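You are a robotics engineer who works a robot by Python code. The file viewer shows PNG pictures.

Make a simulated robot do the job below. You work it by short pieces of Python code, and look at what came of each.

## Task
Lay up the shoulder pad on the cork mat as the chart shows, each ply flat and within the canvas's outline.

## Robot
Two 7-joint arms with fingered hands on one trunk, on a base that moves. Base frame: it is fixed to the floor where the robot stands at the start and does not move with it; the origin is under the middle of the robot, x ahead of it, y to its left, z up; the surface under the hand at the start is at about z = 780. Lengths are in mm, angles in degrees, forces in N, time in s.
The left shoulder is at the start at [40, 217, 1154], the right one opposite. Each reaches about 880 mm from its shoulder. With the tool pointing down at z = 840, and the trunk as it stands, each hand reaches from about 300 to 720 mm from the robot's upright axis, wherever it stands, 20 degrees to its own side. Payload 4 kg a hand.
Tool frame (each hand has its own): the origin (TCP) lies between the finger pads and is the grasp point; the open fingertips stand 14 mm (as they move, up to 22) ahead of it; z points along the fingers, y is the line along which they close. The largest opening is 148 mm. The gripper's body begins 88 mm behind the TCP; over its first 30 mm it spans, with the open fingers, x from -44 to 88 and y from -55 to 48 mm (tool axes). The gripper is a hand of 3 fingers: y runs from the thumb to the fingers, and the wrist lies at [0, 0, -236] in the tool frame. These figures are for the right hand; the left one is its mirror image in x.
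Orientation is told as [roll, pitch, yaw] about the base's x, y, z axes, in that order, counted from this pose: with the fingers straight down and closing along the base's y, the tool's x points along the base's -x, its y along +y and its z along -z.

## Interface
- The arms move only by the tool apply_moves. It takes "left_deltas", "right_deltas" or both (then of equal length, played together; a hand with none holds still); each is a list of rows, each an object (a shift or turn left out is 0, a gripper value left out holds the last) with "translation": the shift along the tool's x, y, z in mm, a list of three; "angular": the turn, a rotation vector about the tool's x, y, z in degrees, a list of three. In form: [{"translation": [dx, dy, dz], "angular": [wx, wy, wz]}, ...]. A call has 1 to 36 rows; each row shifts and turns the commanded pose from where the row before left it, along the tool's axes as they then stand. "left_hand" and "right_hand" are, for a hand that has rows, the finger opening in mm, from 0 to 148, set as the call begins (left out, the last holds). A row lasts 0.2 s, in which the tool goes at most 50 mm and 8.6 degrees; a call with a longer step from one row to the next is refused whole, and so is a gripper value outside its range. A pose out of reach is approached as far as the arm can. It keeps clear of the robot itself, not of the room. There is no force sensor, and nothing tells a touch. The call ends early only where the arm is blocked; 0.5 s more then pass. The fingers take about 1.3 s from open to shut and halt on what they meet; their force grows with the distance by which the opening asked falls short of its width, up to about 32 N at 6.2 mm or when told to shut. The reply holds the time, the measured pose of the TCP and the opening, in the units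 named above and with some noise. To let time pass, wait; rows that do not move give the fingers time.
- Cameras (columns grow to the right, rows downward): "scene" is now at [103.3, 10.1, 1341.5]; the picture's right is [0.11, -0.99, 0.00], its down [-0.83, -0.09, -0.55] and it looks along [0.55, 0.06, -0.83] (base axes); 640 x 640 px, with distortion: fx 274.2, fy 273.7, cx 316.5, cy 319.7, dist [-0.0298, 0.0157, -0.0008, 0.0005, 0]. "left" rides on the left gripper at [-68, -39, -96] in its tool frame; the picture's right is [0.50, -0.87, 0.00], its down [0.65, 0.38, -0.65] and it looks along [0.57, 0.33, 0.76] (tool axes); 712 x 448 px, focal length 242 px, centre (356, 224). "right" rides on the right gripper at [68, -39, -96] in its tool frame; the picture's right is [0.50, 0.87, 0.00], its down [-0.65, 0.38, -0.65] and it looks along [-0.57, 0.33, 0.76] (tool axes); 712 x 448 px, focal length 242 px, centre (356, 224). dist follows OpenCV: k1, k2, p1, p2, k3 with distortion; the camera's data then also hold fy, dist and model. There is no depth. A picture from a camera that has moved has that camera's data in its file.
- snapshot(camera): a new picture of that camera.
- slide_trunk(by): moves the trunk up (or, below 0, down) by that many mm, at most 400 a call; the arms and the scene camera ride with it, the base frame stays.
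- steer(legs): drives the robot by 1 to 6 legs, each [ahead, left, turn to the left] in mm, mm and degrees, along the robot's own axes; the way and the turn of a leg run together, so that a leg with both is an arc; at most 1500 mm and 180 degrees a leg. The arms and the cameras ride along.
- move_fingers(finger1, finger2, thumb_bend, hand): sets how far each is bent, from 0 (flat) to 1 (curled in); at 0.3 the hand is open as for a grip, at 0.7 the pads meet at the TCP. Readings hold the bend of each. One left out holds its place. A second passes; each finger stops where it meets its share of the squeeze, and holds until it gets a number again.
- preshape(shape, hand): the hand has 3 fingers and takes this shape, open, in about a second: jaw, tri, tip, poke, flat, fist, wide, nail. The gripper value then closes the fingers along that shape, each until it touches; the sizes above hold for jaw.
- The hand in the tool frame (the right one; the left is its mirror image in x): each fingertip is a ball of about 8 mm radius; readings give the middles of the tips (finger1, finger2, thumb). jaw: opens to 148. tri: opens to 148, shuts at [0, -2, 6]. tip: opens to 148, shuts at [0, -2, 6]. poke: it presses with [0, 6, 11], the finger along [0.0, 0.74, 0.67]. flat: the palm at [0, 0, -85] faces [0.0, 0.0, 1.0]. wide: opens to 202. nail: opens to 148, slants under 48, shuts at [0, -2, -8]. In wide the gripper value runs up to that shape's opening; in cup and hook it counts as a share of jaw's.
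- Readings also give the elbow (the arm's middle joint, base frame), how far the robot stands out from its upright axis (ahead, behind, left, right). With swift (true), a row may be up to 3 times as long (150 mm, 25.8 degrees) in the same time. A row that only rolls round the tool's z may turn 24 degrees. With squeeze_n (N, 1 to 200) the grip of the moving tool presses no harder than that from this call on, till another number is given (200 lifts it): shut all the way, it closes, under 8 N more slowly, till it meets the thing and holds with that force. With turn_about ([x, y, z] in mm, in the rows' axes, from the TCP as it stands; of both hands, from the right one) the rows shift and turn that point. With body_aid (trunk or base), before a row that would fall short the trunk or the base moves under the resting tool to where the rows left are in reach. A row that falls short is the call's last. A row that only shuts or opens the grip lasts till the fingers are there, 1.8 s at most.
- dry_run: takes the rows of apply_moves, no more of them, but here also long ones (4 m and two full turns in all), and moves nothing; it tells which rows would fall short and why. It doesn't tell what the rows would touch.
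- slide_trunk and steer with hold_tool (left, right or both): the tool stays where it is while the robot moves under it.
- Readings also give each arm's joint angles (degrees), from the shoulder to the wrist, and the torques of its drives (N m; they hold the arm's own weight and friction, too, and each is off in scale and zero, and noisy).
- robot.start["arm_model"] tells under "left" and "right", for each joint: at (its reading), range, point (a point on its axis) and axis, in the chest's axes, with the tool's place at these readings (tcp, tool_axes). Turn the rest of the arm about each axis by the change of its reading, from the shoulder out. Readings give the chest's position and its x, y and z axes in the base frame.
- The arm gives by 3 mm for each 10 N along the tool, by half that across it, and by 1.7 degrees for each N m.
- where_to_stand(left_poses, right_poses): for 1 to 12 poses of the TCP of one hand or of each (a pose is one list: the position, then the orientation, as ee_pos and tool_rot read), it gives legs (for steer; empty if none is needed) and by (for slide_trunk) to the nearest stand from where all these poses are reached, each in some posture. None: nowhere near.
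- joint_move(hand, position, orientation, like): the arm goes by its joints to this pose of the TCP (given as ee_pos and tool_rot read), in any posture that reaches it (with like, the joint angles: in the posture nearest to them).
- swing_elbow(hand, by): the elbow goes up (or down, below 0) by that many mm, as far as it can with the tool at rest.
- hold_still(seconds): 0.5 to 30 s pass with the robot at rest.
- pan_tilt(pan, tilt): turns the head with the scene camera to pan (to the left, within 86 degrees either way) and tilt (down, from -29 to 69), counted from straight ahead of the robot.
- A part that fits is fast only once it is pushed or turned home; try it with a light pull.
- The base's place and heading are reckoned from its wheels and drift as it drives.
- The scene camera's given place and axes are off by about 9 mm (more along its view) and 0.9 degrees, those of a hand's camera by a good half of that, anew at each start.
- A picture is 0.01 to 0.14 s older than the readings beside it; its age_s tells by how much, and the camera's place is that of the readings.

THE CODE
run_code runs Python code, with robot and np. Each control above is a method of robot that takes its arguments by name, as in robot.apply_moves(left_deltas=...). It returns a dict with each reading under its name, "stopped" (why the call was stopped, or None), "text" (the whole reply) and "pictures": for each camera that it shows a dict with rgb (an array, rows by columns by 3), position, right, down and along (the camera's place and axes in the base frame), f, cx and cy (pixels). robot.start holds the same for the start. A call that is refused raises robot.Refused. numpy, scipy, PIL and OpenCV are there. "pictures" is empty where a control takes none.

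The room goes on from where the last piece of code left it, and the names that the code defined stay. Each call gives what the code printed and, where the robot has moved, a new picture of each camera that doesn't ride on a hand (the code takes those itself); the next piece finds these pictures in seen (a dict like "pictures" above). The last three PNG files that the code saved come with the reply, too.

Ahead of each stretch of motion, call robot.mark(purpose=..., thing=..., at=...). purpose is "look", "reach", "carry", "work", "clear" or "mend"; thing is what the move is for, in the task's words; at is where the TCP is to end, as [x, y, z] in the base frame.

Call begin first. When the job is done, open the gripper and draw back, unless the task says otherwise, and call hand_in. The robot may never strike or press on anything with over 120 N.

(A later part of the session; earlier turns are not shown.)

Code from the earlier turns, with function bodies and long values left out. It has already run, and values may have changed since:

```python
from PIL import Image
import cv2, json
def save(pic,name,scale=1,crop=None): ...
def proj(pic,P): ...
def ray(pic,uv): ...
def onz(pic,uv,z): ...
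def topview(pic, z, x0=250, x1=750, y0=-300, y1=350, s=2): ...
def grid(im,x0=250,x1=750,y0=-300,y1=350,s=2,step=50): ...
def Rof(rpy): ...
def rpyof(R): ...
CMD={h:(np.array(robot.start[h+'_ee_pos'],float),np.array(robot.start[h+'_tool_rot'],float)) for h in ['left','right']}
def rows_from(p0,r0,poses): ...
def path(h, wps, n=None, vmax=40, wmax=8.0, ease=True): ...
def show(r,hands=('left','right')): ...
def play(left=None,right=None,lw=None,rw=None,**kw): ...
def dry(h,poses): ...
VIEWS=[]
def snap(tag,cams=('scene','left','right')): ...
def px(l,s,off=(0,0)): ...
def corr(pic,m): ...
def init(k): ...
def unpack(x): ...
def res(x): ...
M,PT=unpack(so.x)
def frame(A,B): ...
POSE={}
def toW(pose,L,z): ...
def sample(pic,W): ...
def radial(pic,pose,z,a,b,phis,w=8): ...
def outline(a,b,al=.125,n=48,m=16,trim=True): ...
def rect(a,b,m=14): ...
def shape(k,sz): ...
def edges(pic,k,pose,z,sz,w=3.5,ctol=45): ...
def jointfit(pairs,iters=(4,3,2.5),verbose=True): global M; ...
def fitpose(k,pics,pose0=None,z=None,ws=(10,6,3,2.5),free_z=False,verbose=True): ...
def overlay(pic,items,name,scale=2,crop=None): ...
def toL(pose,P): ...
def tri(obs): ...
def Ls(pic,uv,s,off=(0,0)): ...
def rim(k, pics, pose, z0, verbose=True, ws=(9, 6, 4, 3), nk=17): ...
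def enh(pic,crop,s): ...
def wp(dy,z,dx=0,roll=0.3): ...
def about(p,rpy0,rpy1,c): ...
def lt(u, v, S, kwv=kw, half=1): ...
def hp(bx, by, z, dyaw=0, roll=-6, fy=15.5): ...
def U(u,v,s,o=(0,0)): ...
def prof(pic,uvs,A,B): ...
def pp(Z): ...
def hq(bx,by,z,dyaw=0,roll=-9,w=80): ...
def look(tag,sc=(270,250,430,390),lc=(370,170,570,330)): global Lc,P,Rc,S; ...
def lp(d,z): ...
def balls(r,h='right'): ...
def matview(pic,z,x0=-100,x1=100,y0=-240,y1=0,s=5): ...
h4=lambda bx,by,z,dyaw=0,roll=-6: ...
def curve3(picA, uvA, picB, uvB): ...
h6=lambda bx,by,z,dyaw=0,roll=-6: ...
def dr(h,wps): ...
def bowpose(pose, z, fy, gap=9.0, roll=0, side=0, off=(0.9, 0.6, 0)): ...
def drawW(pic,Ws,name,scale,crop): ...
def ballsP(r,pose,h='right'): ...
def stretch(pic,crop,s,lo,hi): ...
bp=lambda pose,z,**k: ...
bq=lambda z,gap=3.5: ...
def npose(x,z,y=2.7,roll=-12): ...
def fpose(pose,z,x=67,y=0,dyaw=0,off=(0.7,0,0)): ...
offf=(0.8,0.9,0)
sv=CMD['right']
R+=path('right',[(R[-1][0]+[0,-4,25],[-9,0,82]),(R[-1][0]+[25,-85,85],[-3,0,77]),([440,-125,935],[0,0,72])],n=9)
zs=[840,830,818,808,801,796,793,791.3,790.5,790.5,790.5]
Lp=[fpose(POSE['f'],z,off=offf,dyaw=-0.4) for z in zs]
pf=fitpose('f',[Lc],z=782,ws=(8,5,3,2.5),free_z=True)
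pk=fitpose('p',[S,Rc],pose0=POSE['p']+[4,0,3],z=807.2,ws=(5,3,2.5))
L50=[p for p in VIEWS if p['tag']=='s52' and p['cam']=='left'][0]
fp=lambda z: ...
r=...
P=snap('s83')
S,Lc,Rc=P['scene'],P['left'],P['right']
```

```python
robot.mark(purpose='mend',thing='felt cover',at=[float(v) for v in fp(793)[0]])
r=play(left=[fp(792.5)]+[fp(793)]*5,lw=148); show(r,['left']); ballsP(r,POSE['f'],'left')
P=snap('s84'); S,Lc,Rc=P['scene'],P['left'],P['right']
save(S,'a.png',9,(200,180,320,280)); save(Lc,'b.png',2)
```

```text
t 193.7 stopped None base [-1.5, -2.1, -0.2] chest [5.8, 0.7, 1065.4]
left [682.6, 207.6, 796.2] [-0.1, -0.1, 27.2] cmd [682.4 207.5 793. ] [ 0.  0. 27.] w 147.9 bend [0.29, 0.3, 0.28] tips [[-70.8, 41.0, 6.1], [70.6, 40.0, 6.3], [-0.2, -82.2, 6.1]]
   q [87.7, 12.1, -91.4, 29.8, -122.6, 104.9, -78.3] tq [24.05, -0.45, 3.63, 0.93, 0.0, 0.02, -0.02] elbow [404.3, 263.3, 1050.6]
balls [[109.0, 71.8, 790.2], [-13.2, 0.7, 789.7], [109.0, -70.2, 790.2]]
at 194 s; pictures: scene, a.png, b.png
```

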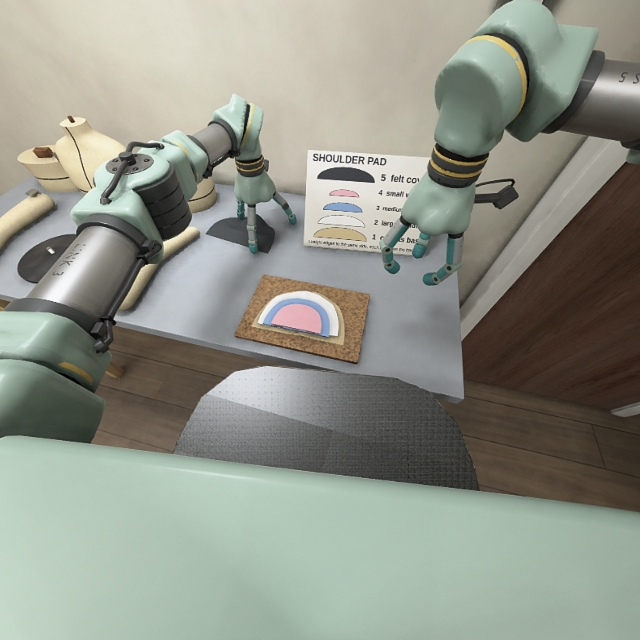

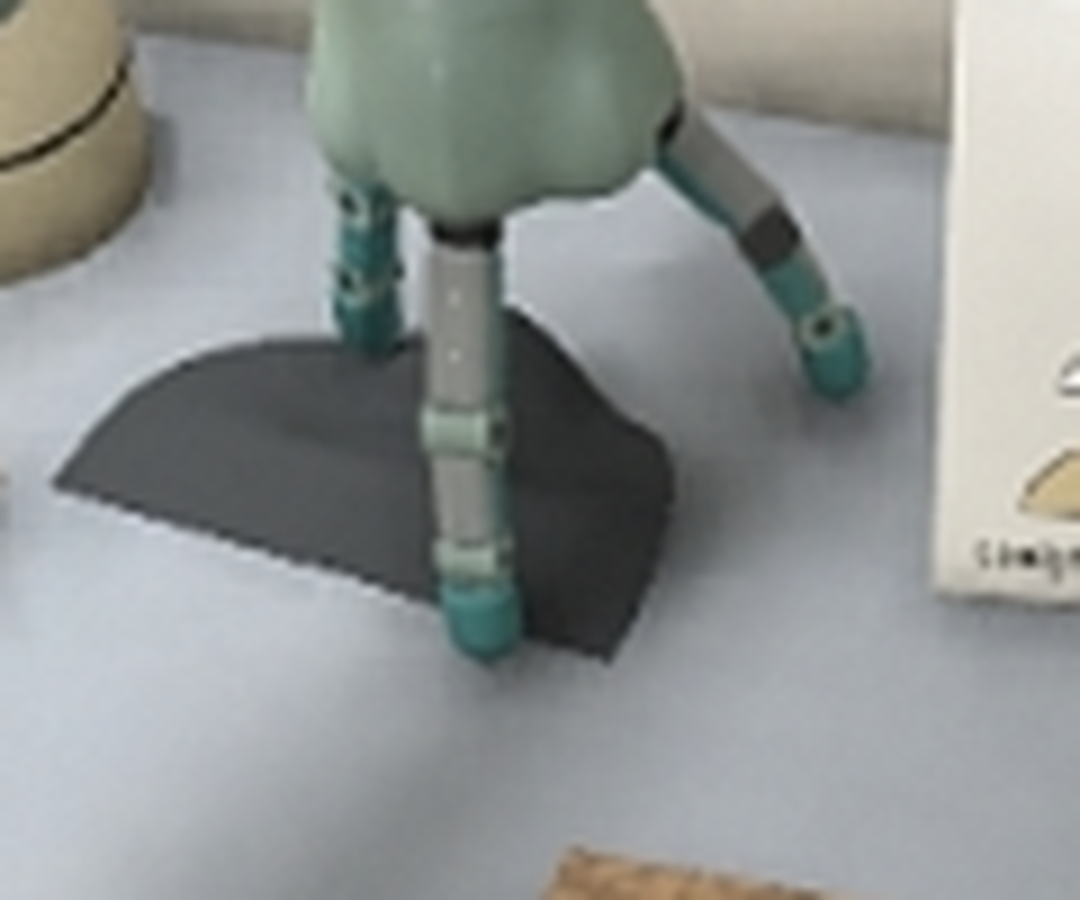

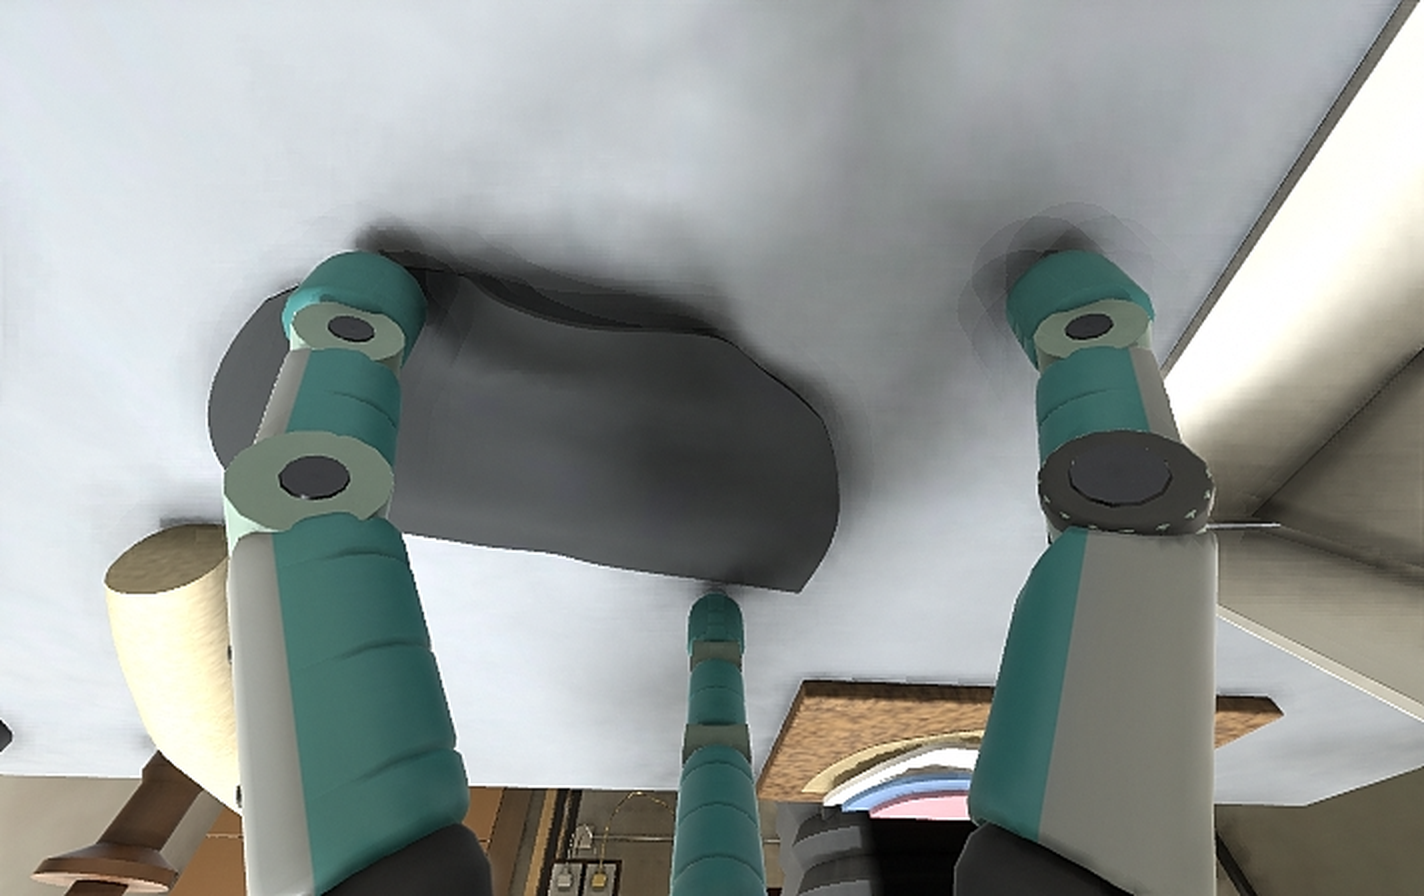

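```python
robot.mark(purpose='mend',thing='felt cover',at=[675,262,860])
ps=path('left',[(CMD['left'][0]+[0,0,22],CMD['left'][1]),([675,262,860],[0,0,15])],vmax=18)
r=play(left=ps); show(r,['left'])
P=snap('s85'); S,Lc,Rc=P['scene'],P['left'],P['right']
def gam(pic,crop,s,lo=20,hi=130):
    a=enh(pic,crop,s).astype(float); return np.clip((a-lo)/(hi-lo)*255,0,255).astype(np.uint8)
save(S,'a.png',11,(190,190,300,270)); save(Lc,'b.png',2); Image.fromarray(gam(Lc,(230,70,490,270),5)).save('c.png')
```

```text
t 195.9 stopped None base [-1.5, -2.1, -0.2] chest [5.6, 1.0, 1065.4]
left [674.5, 263.2, 864.0] [-0.3, 0.0, 15.1] cmd [675. 262. 860.] [ 0.  0. 15.] w 147.9 bend [0.3, 0.3, 0.3] tips [[-70.8, 41.0, 6.1], [70.6, 40.0, 6.3], [-0.2, -82.2, 6.1]]
   q [94.9, 19.6, -95.1, 36.0, -120.7, 111.3, -94.7] tq [23.05, -0.84, 3.89, 0.07, 0.1, 0.0, -0.08] elbow [393.8, 313.2, 1094.3]
at 196 s; pictures: scene, a.png, b.png, c.png
```

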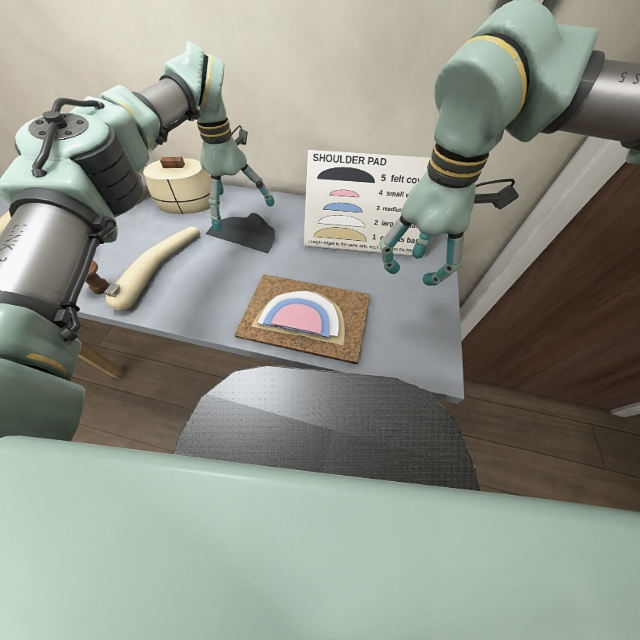

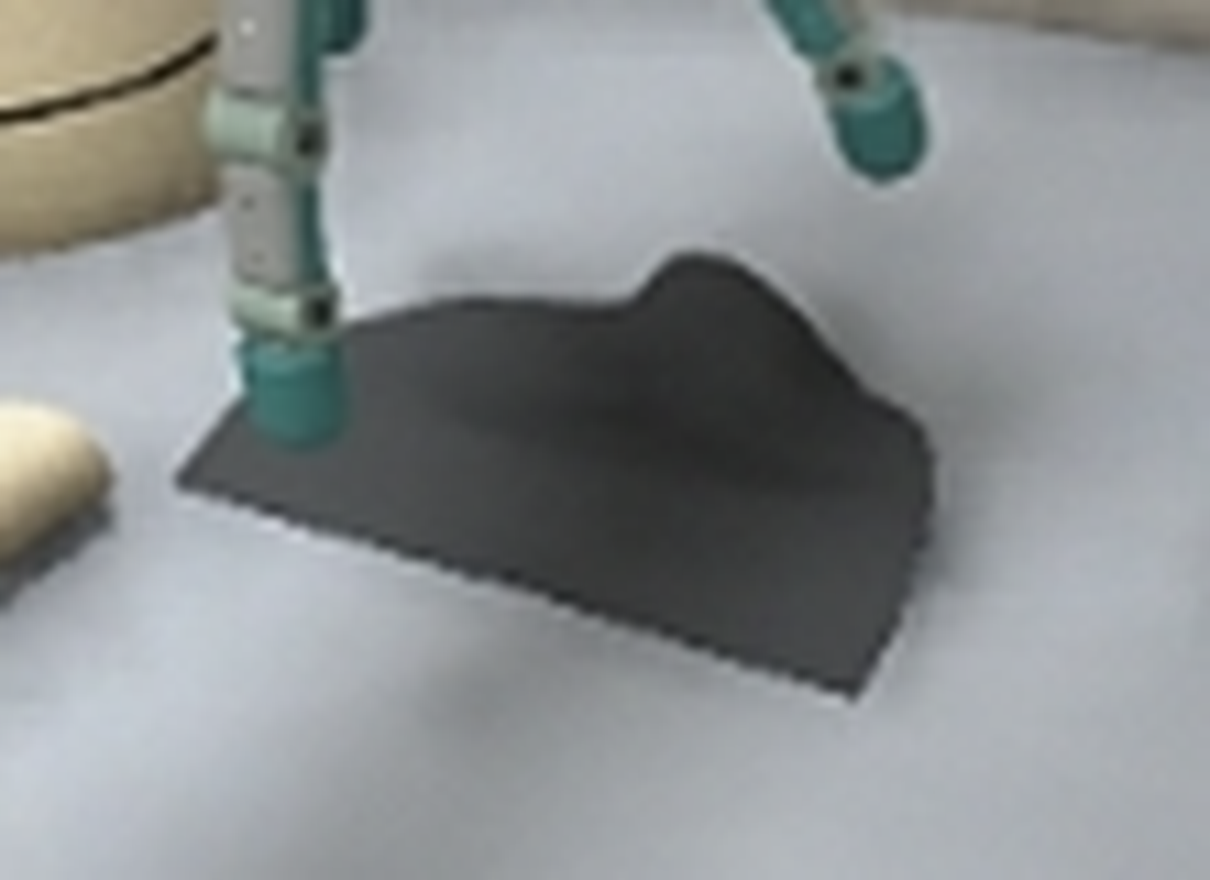

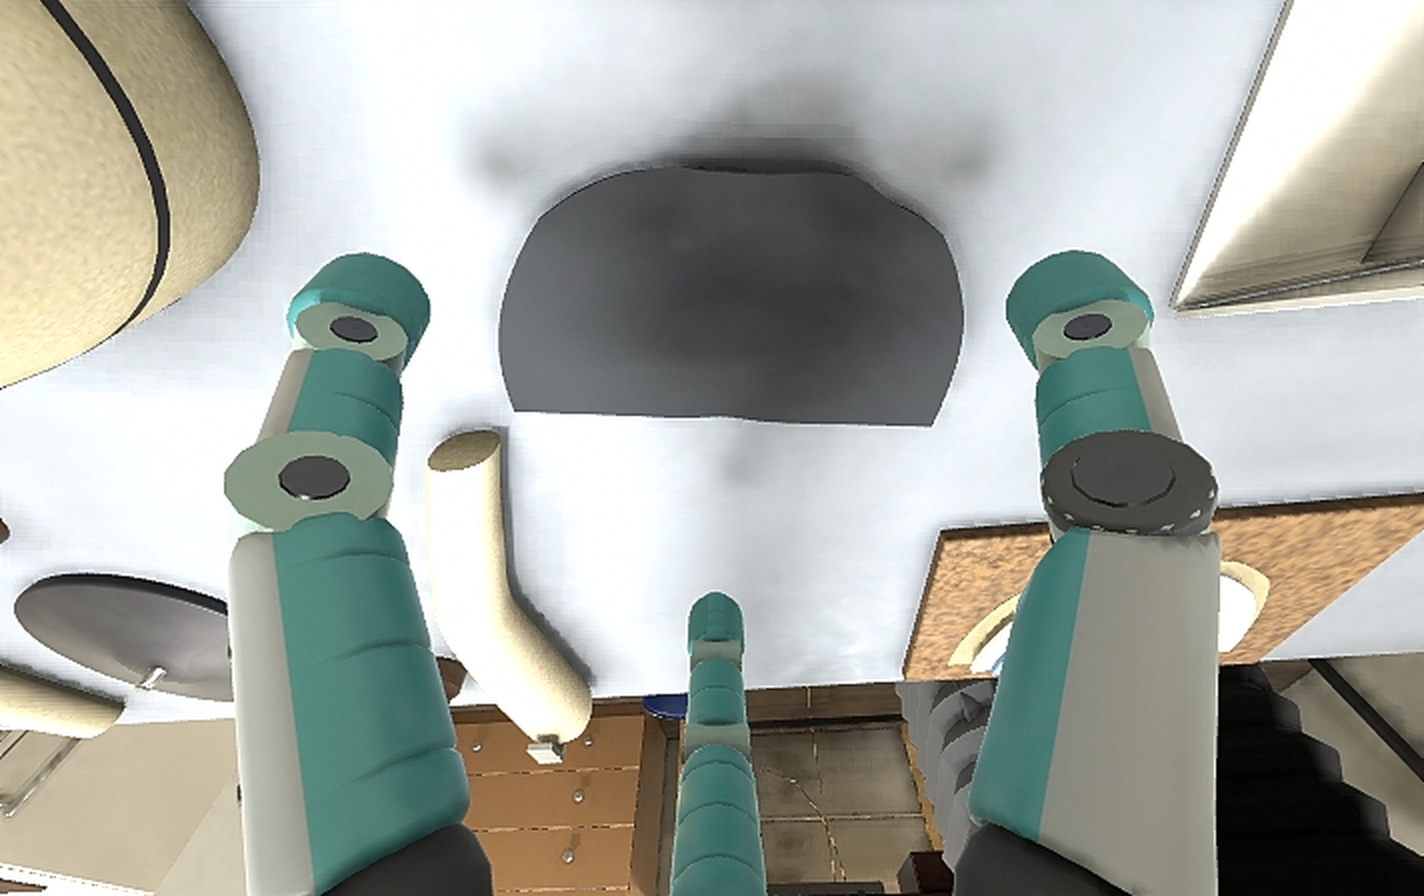

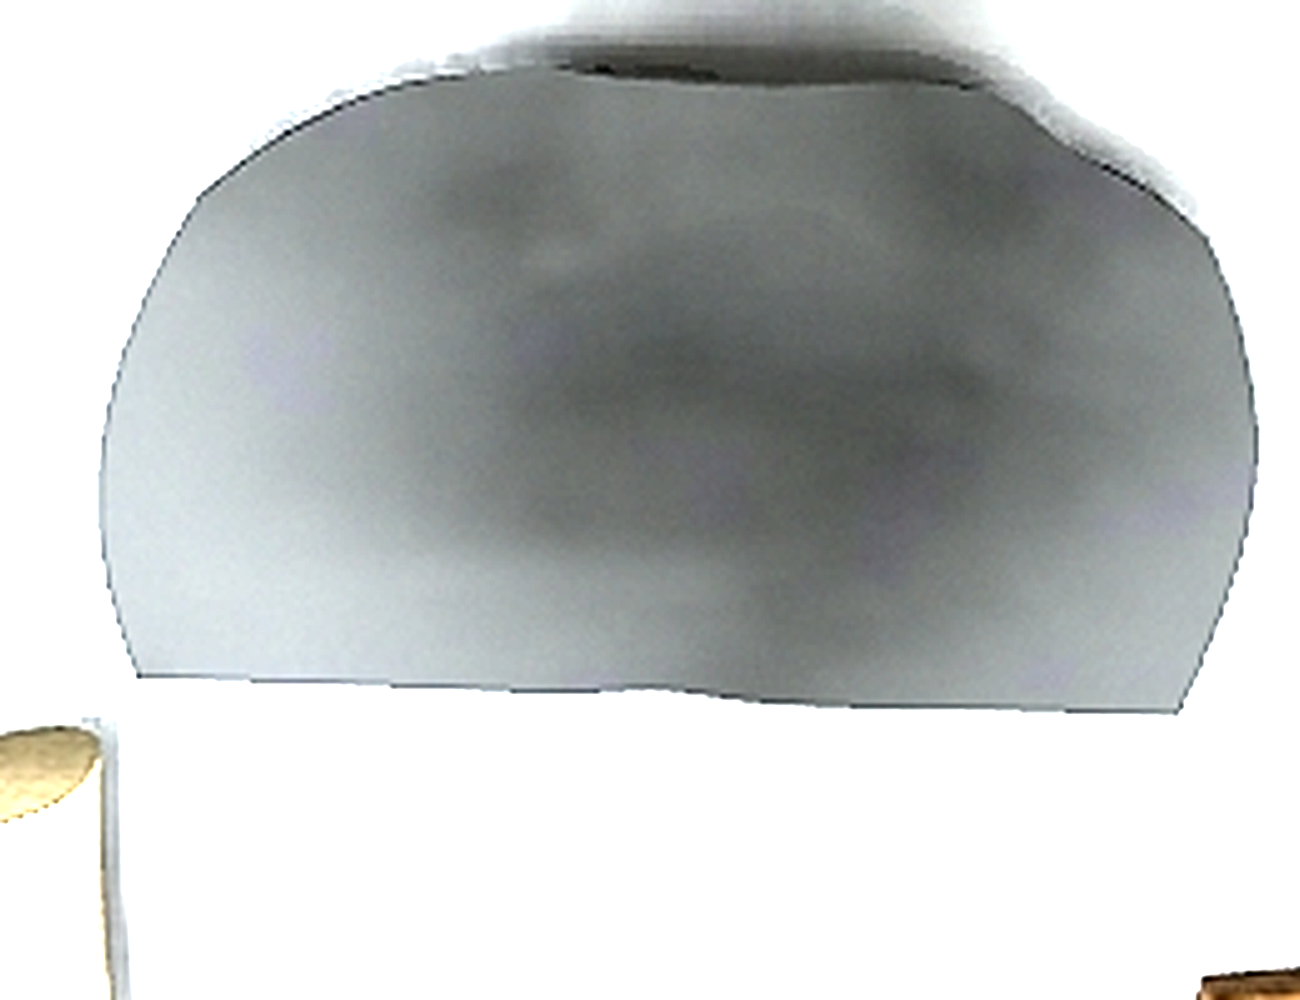

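```python
ql=corr(Lc,M['left']); qs=corr(S,M['scene'])
a1=np.ravel(onz(ql,U(514,410,2),783)); a2=np.ravel(onz(ql,U(933,426,2),783))
print(a1,a2,np.linalg.norm(a1-a2),np.ravel(onz(qs,U(176,484,11,(190,190)),783)),np.ravel(onz(qs,U(858,699,11,(190,190)),783)))
d=a1-a2; PF=np.r_[((a1+a2)/2)[:2],np.degrees(np.arctan2(d[1],d[0]))-90]; print(PF)
def curve3b(picA,uvA,picB,uvB,pose):
    sv=POSE['m']; POSE['m']=pose
    try: return curve3(picA,uvA,picB,uvB)
    finally: POSE['m']=sv
sa=[U(u,v,11,(190,190)) for u,v in [(350,322),(420,302),(480,297),(560,301),(625,301),(660,267),(700,252),(745,268),(800,318),(860,385),(900,407),(928,430),(934,480),(925,560),(895,630)]]
lb=[U(u,v,5,(230,70)) for u,v in [(100,490),(125,350),(202,195),(300,123),(400,84),(480,70),(560,70),(660,81),(780,86),(900,80),(980,87),(1060,145),(1140,187),(1205,235),(1245,340),(1257,450),(1235,570),(1178,713)]]
print(np.round(curve3b(S,sa,Lc,lb,PF),1).T)
Wf=rim('f',[S,Lc],PF,783,ws=(12,9,6,4,3),nk=25)
drawW(S,[Wf],'a.png',11,(190,190,300,270)); drawW(Lc,[Wf],'b.png',5,(230,70,490,230)); save(Rc,'c.png',6,(170,220,290,340))
```

```text
[656.87 359.64 783.  ] [599.58 179.35 783.  ] 189.17260728255826 [654.56 357.07 783.  ] [597.42 177.7  783.  ]
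[628.23 269.49 -17.63]
[[ 60.2  76.6  86.6  95.1  98.8 101.  101.8 102.2 101.4  57.1  88.2  81.7  82.5  83.   87. ]
 [ 81.   72.   61.3  43.4  25.8  14.2   1.6 -10.7 -24.8 -70.6 -59.2 -70.6 -69.6 -62.9 -47.1]
 [790.2 787.7 785.5 783.8 786.3 798.  805.3 803.9 794.1 819.2 787.6 789.  773.2 745.6 713.7]
 [  1.5   2.4   1.8   1.1   0.2   0.6   1.5   0.6   0.9   0.4   0.    5.8   0.1   0.    0.7]]
arc  y [-95 -93 -89 -84 -77 -67 -54 -41 -27 -12   2  17  31  45  59  71  79  86  91  94]
     z [781.7 783.4 785.9 787.1 786.4 786.9 786.2 787.3 792.  794.8 800.5 798.  786.7 784.4 785.3 786.4 788.3 789.4 787.9 784.3]
edge y [ 88  79  70  61  52  43  34  25  16   7  -2 -11 -20 -29 -38 -47 -56 -65 -75 -84]
     z [781.9 782.3 782.3 781.9 781.9 782.2 782.4 782.5 782.4 781.6 781.4 782.5 783.2 783.1 782.9 782.5 782.2 782.2 782.2 781.9]
at 196 s; pictures: a.png, b.png, c.png
```

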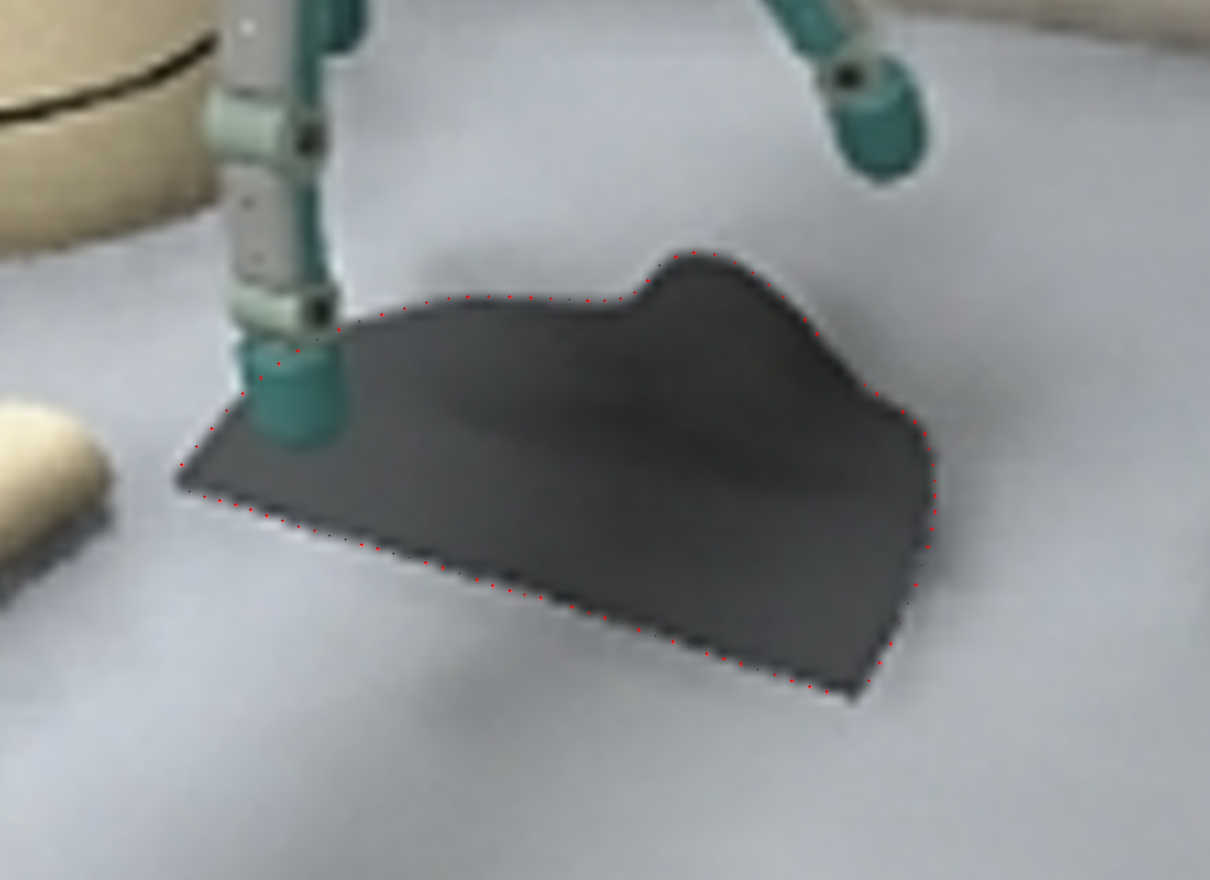

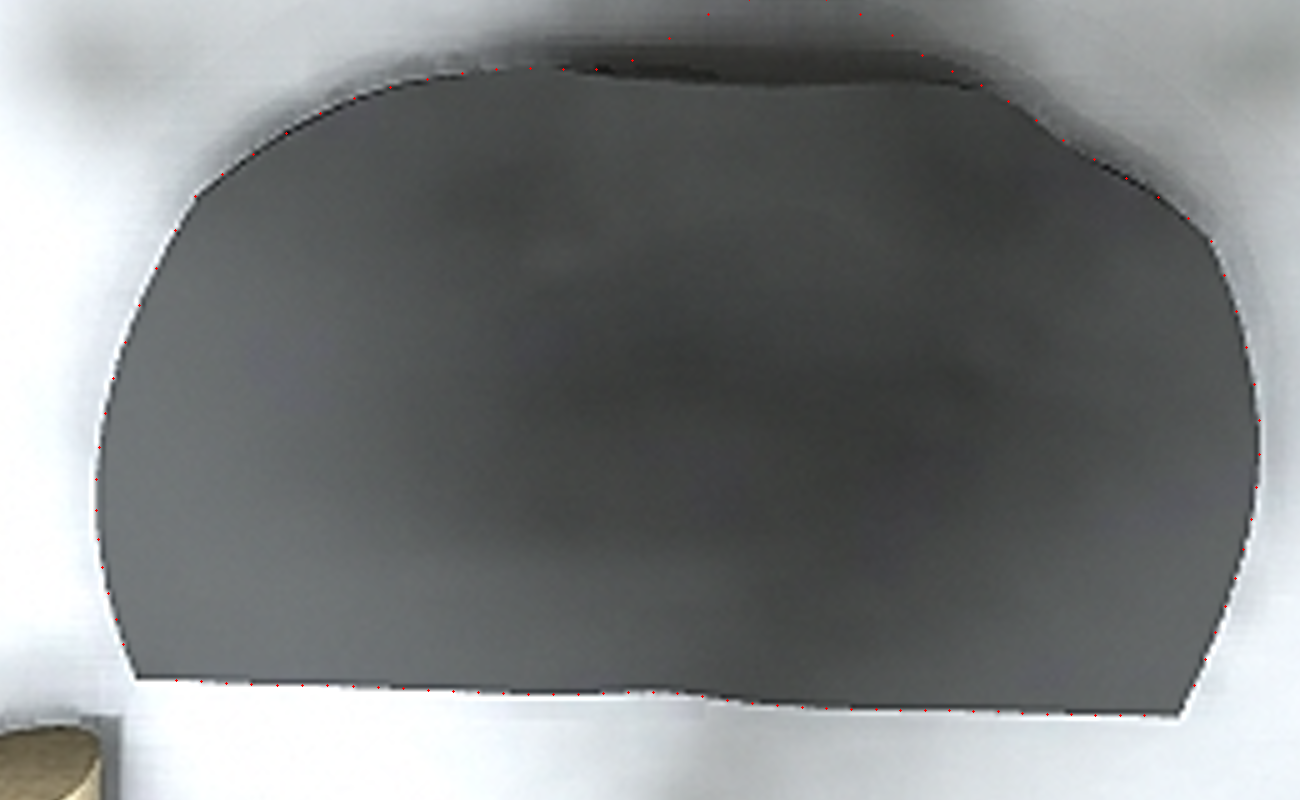

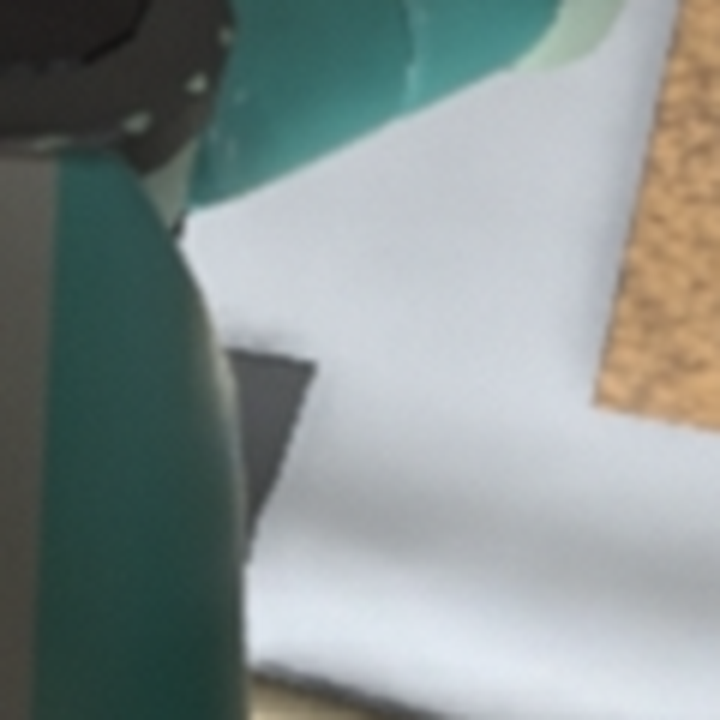

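```python
L0=Lc; S0=S
r=robot.hold_still(seconds=10)
P=snap('s86'); S,Lc,Rc=P['scene'],P['left'],P['right']
def prof_col(pic,u,v0,v1,thr):
    g=pic['rgb'][v0:v1,u-1:u+2].astype(float).mean((1,2)); i=np.argmax(g<thr); return v0+i-1+(g[i-1]-thr)/(g[i-1]-g[i])
for u in (232,244,250,253,256,262,268): print(u,round(prof_col(S0,u,206,235,125),2),round(prof_col(S,u,206,235,125),2))
Image.fromarray(np.vstack([gam(L0,(230,70,490,230),4),gam(Lc,(230,70,490,230),4)])).save('b.png')
Image.fromarray(gam(S,(195,200,285,262),14,30,110)).save('a.png')
```

```text
232 216.3 216.29
244 216.56 216.56
250 213.13 213.14
253 212.32 212.3
256 212.82 212.82
262 216.55 216.53
268 218.17 218.29
at 206 s; pictures: scene, b.png, a.png
```

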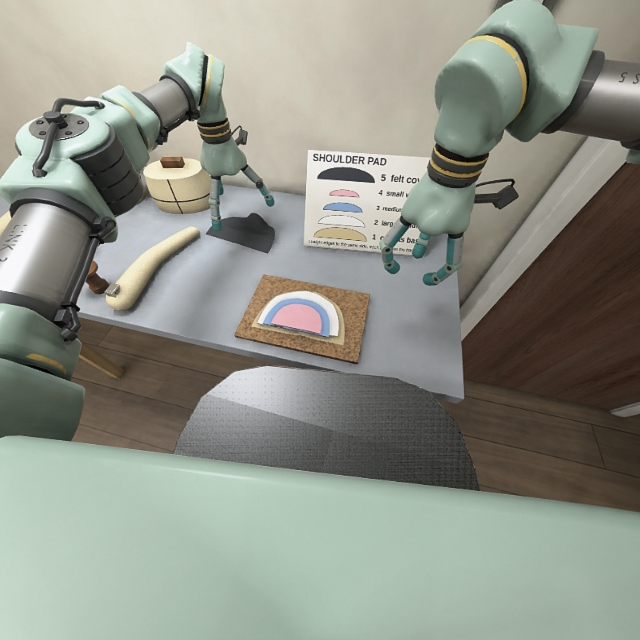

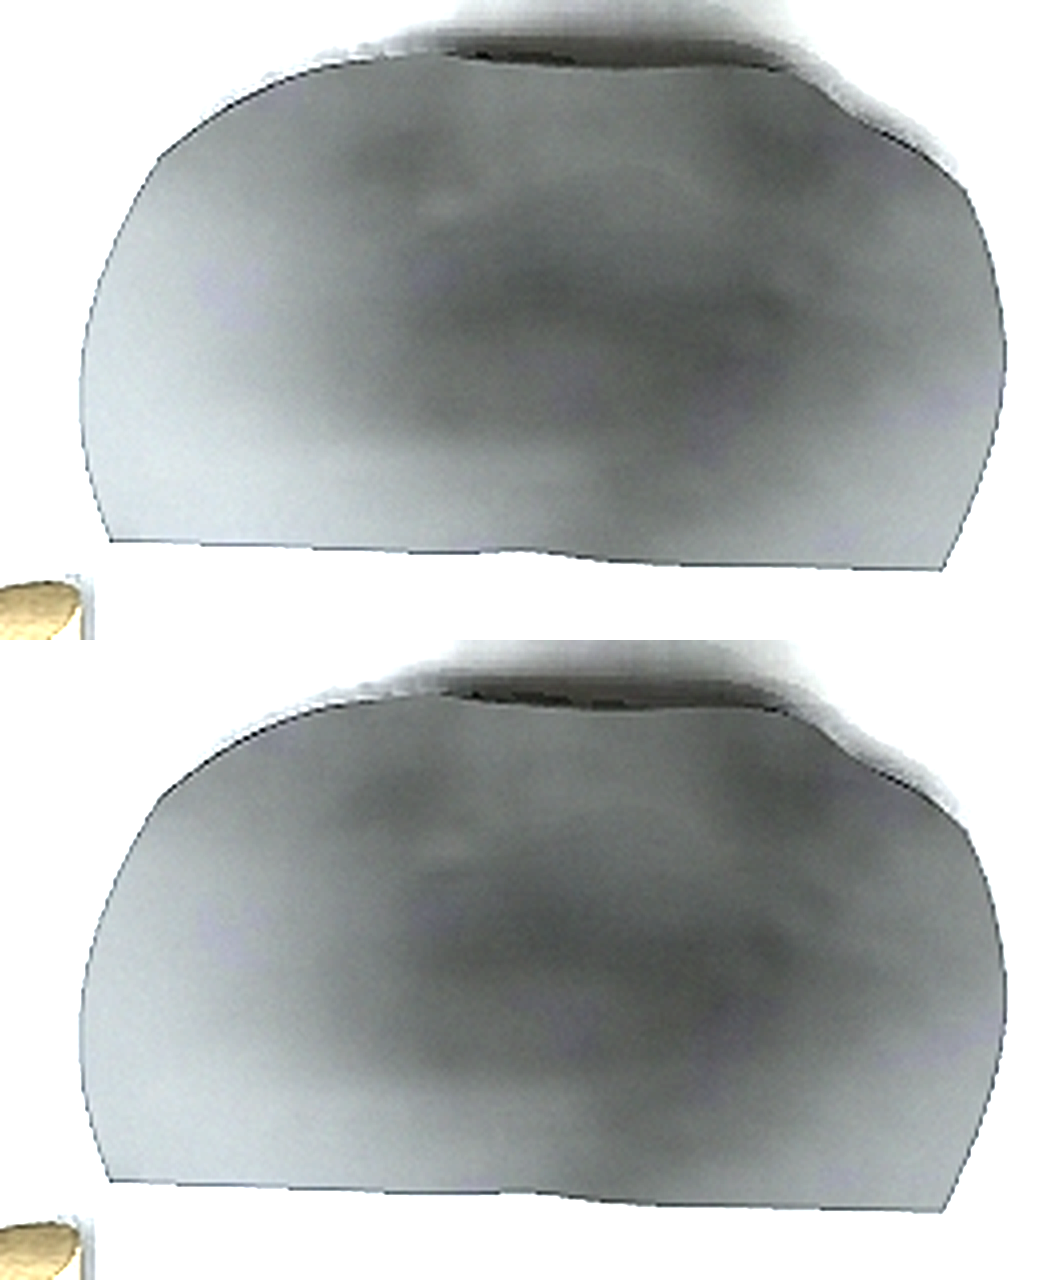

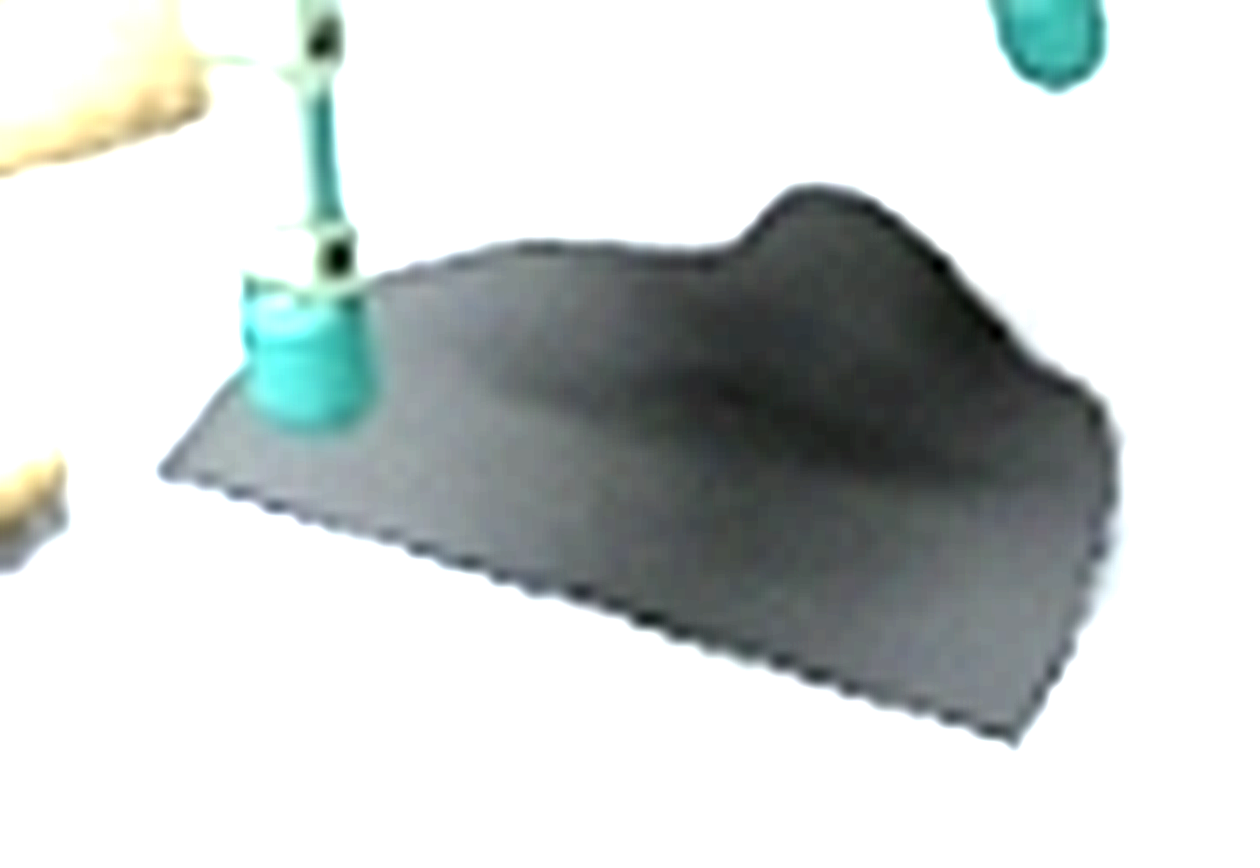

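```python
def avg(cam,n=8):
    ps=[robot.snapshot(camera=cam)['pictures'][cam] for _ in range(n)]; p=dict(ps[-1]); p['cam']=cam
    p['rgb']=np.mean([q['rgb'].astype(np.float32) for q in ps],0).astype(np.float32); return p
La=avg('left'); Sa=avg('scene')
def locview(pic,pose,z,x0=-10,x1=125,y0=-105,y1=105,s=4):
    q=corr(pic,M[pic['cam']])
    xs=x1-(np.arange(int((x1-x0)*s))+.5)/s; ys=y1-(np.arange(int((y1-y0)*s))+.5)/s
    X,Y=np.meshgrid(xs,ys,indexing='ij'); W=toW(pose,np.stack([X.ravel(),Y.ravel()],1),z)
    uv=proj(q,W).reshape(X.shape+(2,)).astype(np.float32)
    return cv2.remap(pic['rgb'],uv[...,0],uv[...,1],cv2.INTER_CUBIC)
def shade(im,lo,hi): 
    g=np.clip((im.astype(float).mean(2)-lo)/(hi-lo),0,1); return np.repeat((g*255).astype(np.uint8)[...,None],3,2)
G=lambda im: grid(im,-10,125,-105,105,4,25)
Image.fromarray(np.vstack([G(shade(locview(La,PF,783),55,100)),G(shade(locview(Sa,PF,783),40,90))])).save('a.png')
print(toL(PF,corr(La,M['left'])['position']),corr(La,M['left'])['position'][2],toL(PF,corr(Sa,M['scene'])['position']),corr(Sa,M['scene'])['position'][2])
```

```text
[130.5   11.24] 958.3508501470382 [-426.64 -412.79] 1260.5205910688057
at 206 s; pictures: a.png
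```

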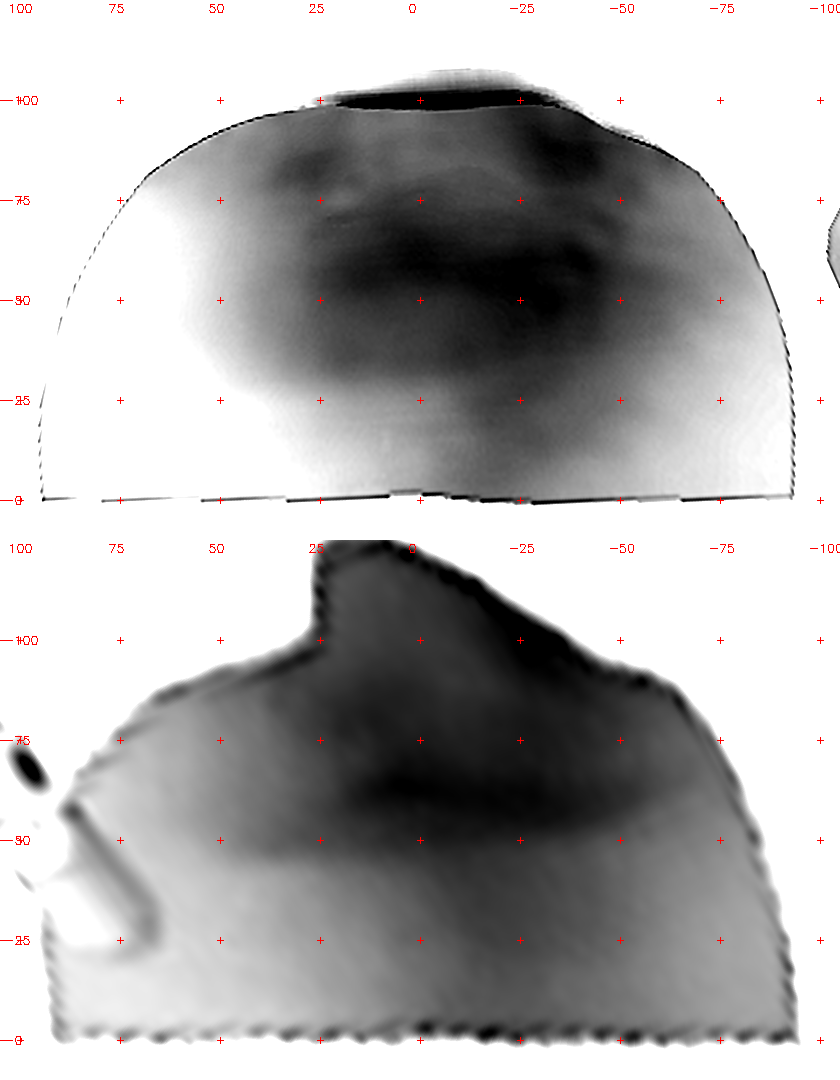

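```python
FY=14.5
def pin(pose,x,y,z,roll=-5,dyaw=0,fy=FY,yaw0=90,off=(0.3,-0.3,0)):
    # middle of the two finger balls over ply-local (x,y); z = commanded TCP height at zero roll
    rpy=np.array([roll,0,pose[2]+yaw0+dyaw]); b=toW(pose,[x,y],z-6)
    return (b-Rof(rpy)@np.array([0,fy,6])+np.array(off),rpy)
robot.mark(purpose='mend',thing='felt cover',at=[float(v) for v in pin(PF,31,-5,790)[0]])
r=robot.move_fingers(finger1=0.59,finger2=0.59,hand='left')
ps=path('left',[pin(PF,31,-5,835)],wmax=7.5)+[pin(PF,31,-5,z) for z in (820,809,801,795,790.3)]
r=play(left=ps); show(r,['left']); ballsP(r,PF,'left')
P=snap('s87'); S,Lc,Rc=P['scene'],P['left'],P['right']
save(S,'a.png',10,(190,180,300,270)); save(Lc,'b.png',2)
```

```text
t 210.6 stopped None base [-1.5, -2.1, -0.2] chest [5.0, 0.4, 1062.4]
left [668.7, 250.0, 797.4] [-5.3, 0.2, 72.2] cmd [669.8 250.8 791.5] [-5.   0.  72.4] w 84.4 bend [0.59, 0.59, 0.32] tips [[-25.2, 13.7, 6.4], [23.6, 13.5, 6.1], [-0.2, -82.2, 6.1]]
   q [84.5, 26.1, -82.3, 52.1, -130.1, 103.4, -24.6] tq [19.28, 0.57, 4.38, 1.62, 0.01, -0.08, 0.0] elbow [380.9, 352.2, 1034.7]
balls [[31.5, 18.9, 789.7], [31.5, -29.9, 790.2], [126.9, -6.4, 798.9]]
at 211 s; pictures: scene, a.png, b.png
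```

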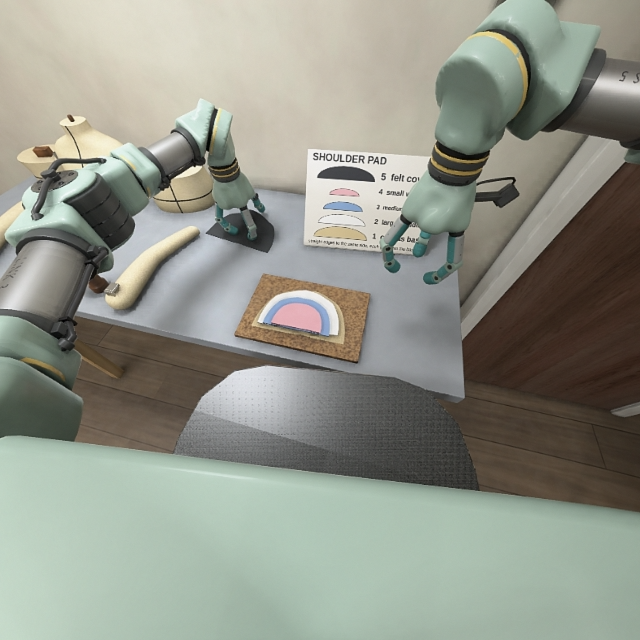

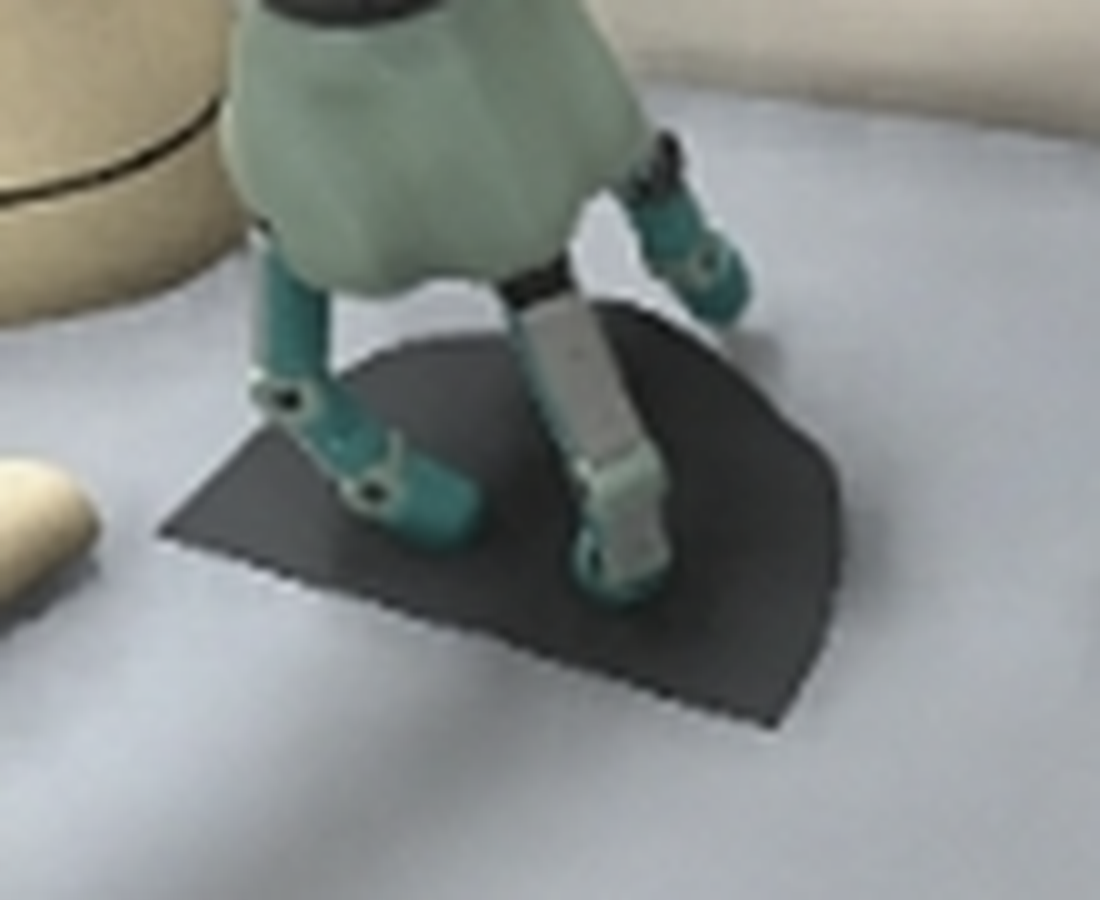

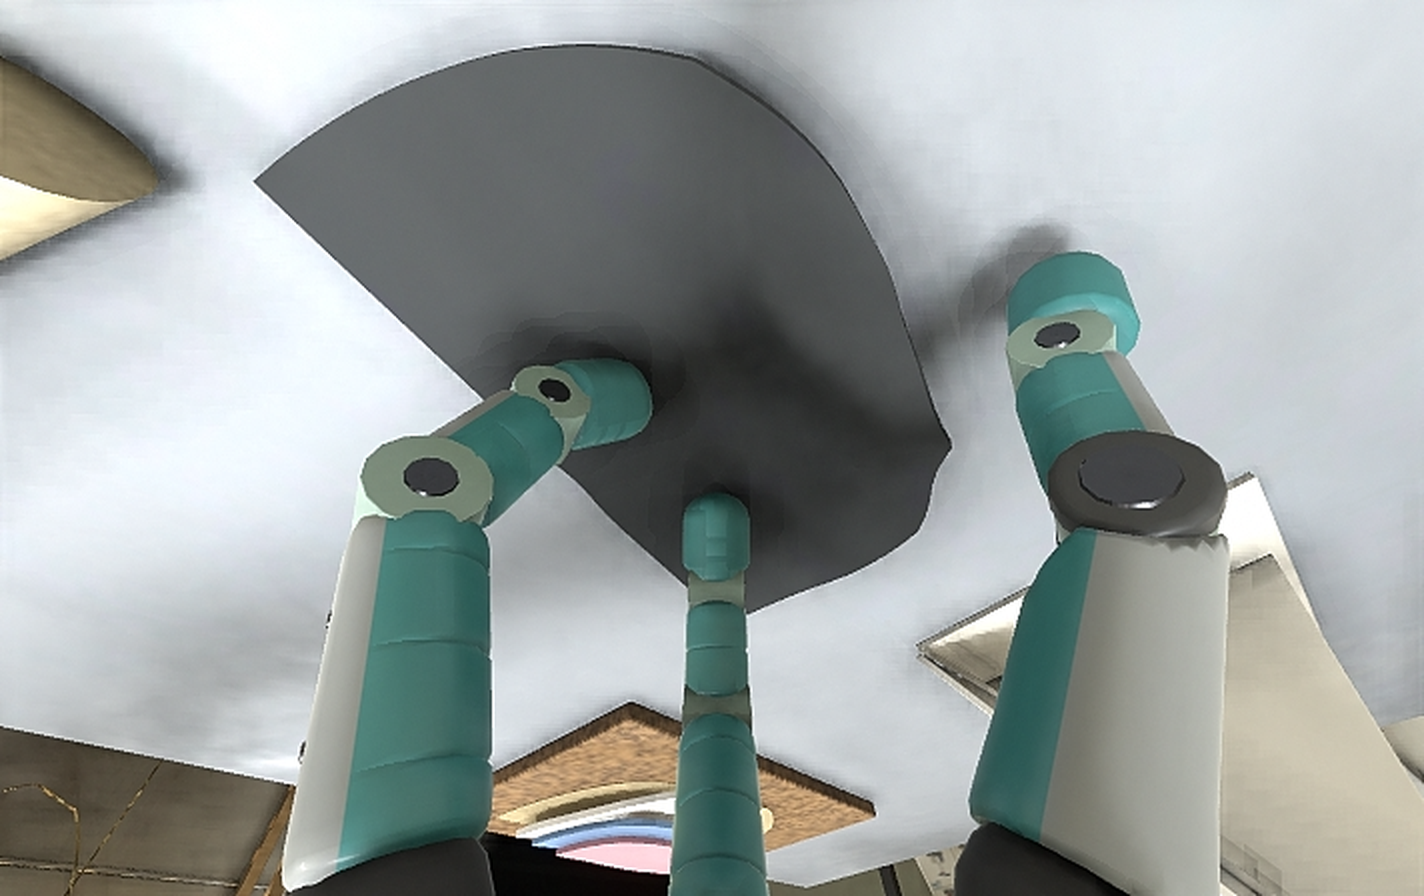

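```python
P=snap('s0',['scene','left','right'])
S,Lc,Rc=P['scene'],P['left'],P['right']
save(S,'a.png',2)
save(S,'b.png',9,(190,170,310,280))
save(Lc,'c.png',2)
print(CMD)
```

```text
{'left': (array([669.82, 250.82, 791.54]), array([-5.  ,  0.  , 72.37])), 'right': (array([ 440., -125.,  935.]), array([-0.,  0., 72.]))}
at 211 s; pictures: a.png, b.png, c.png
```

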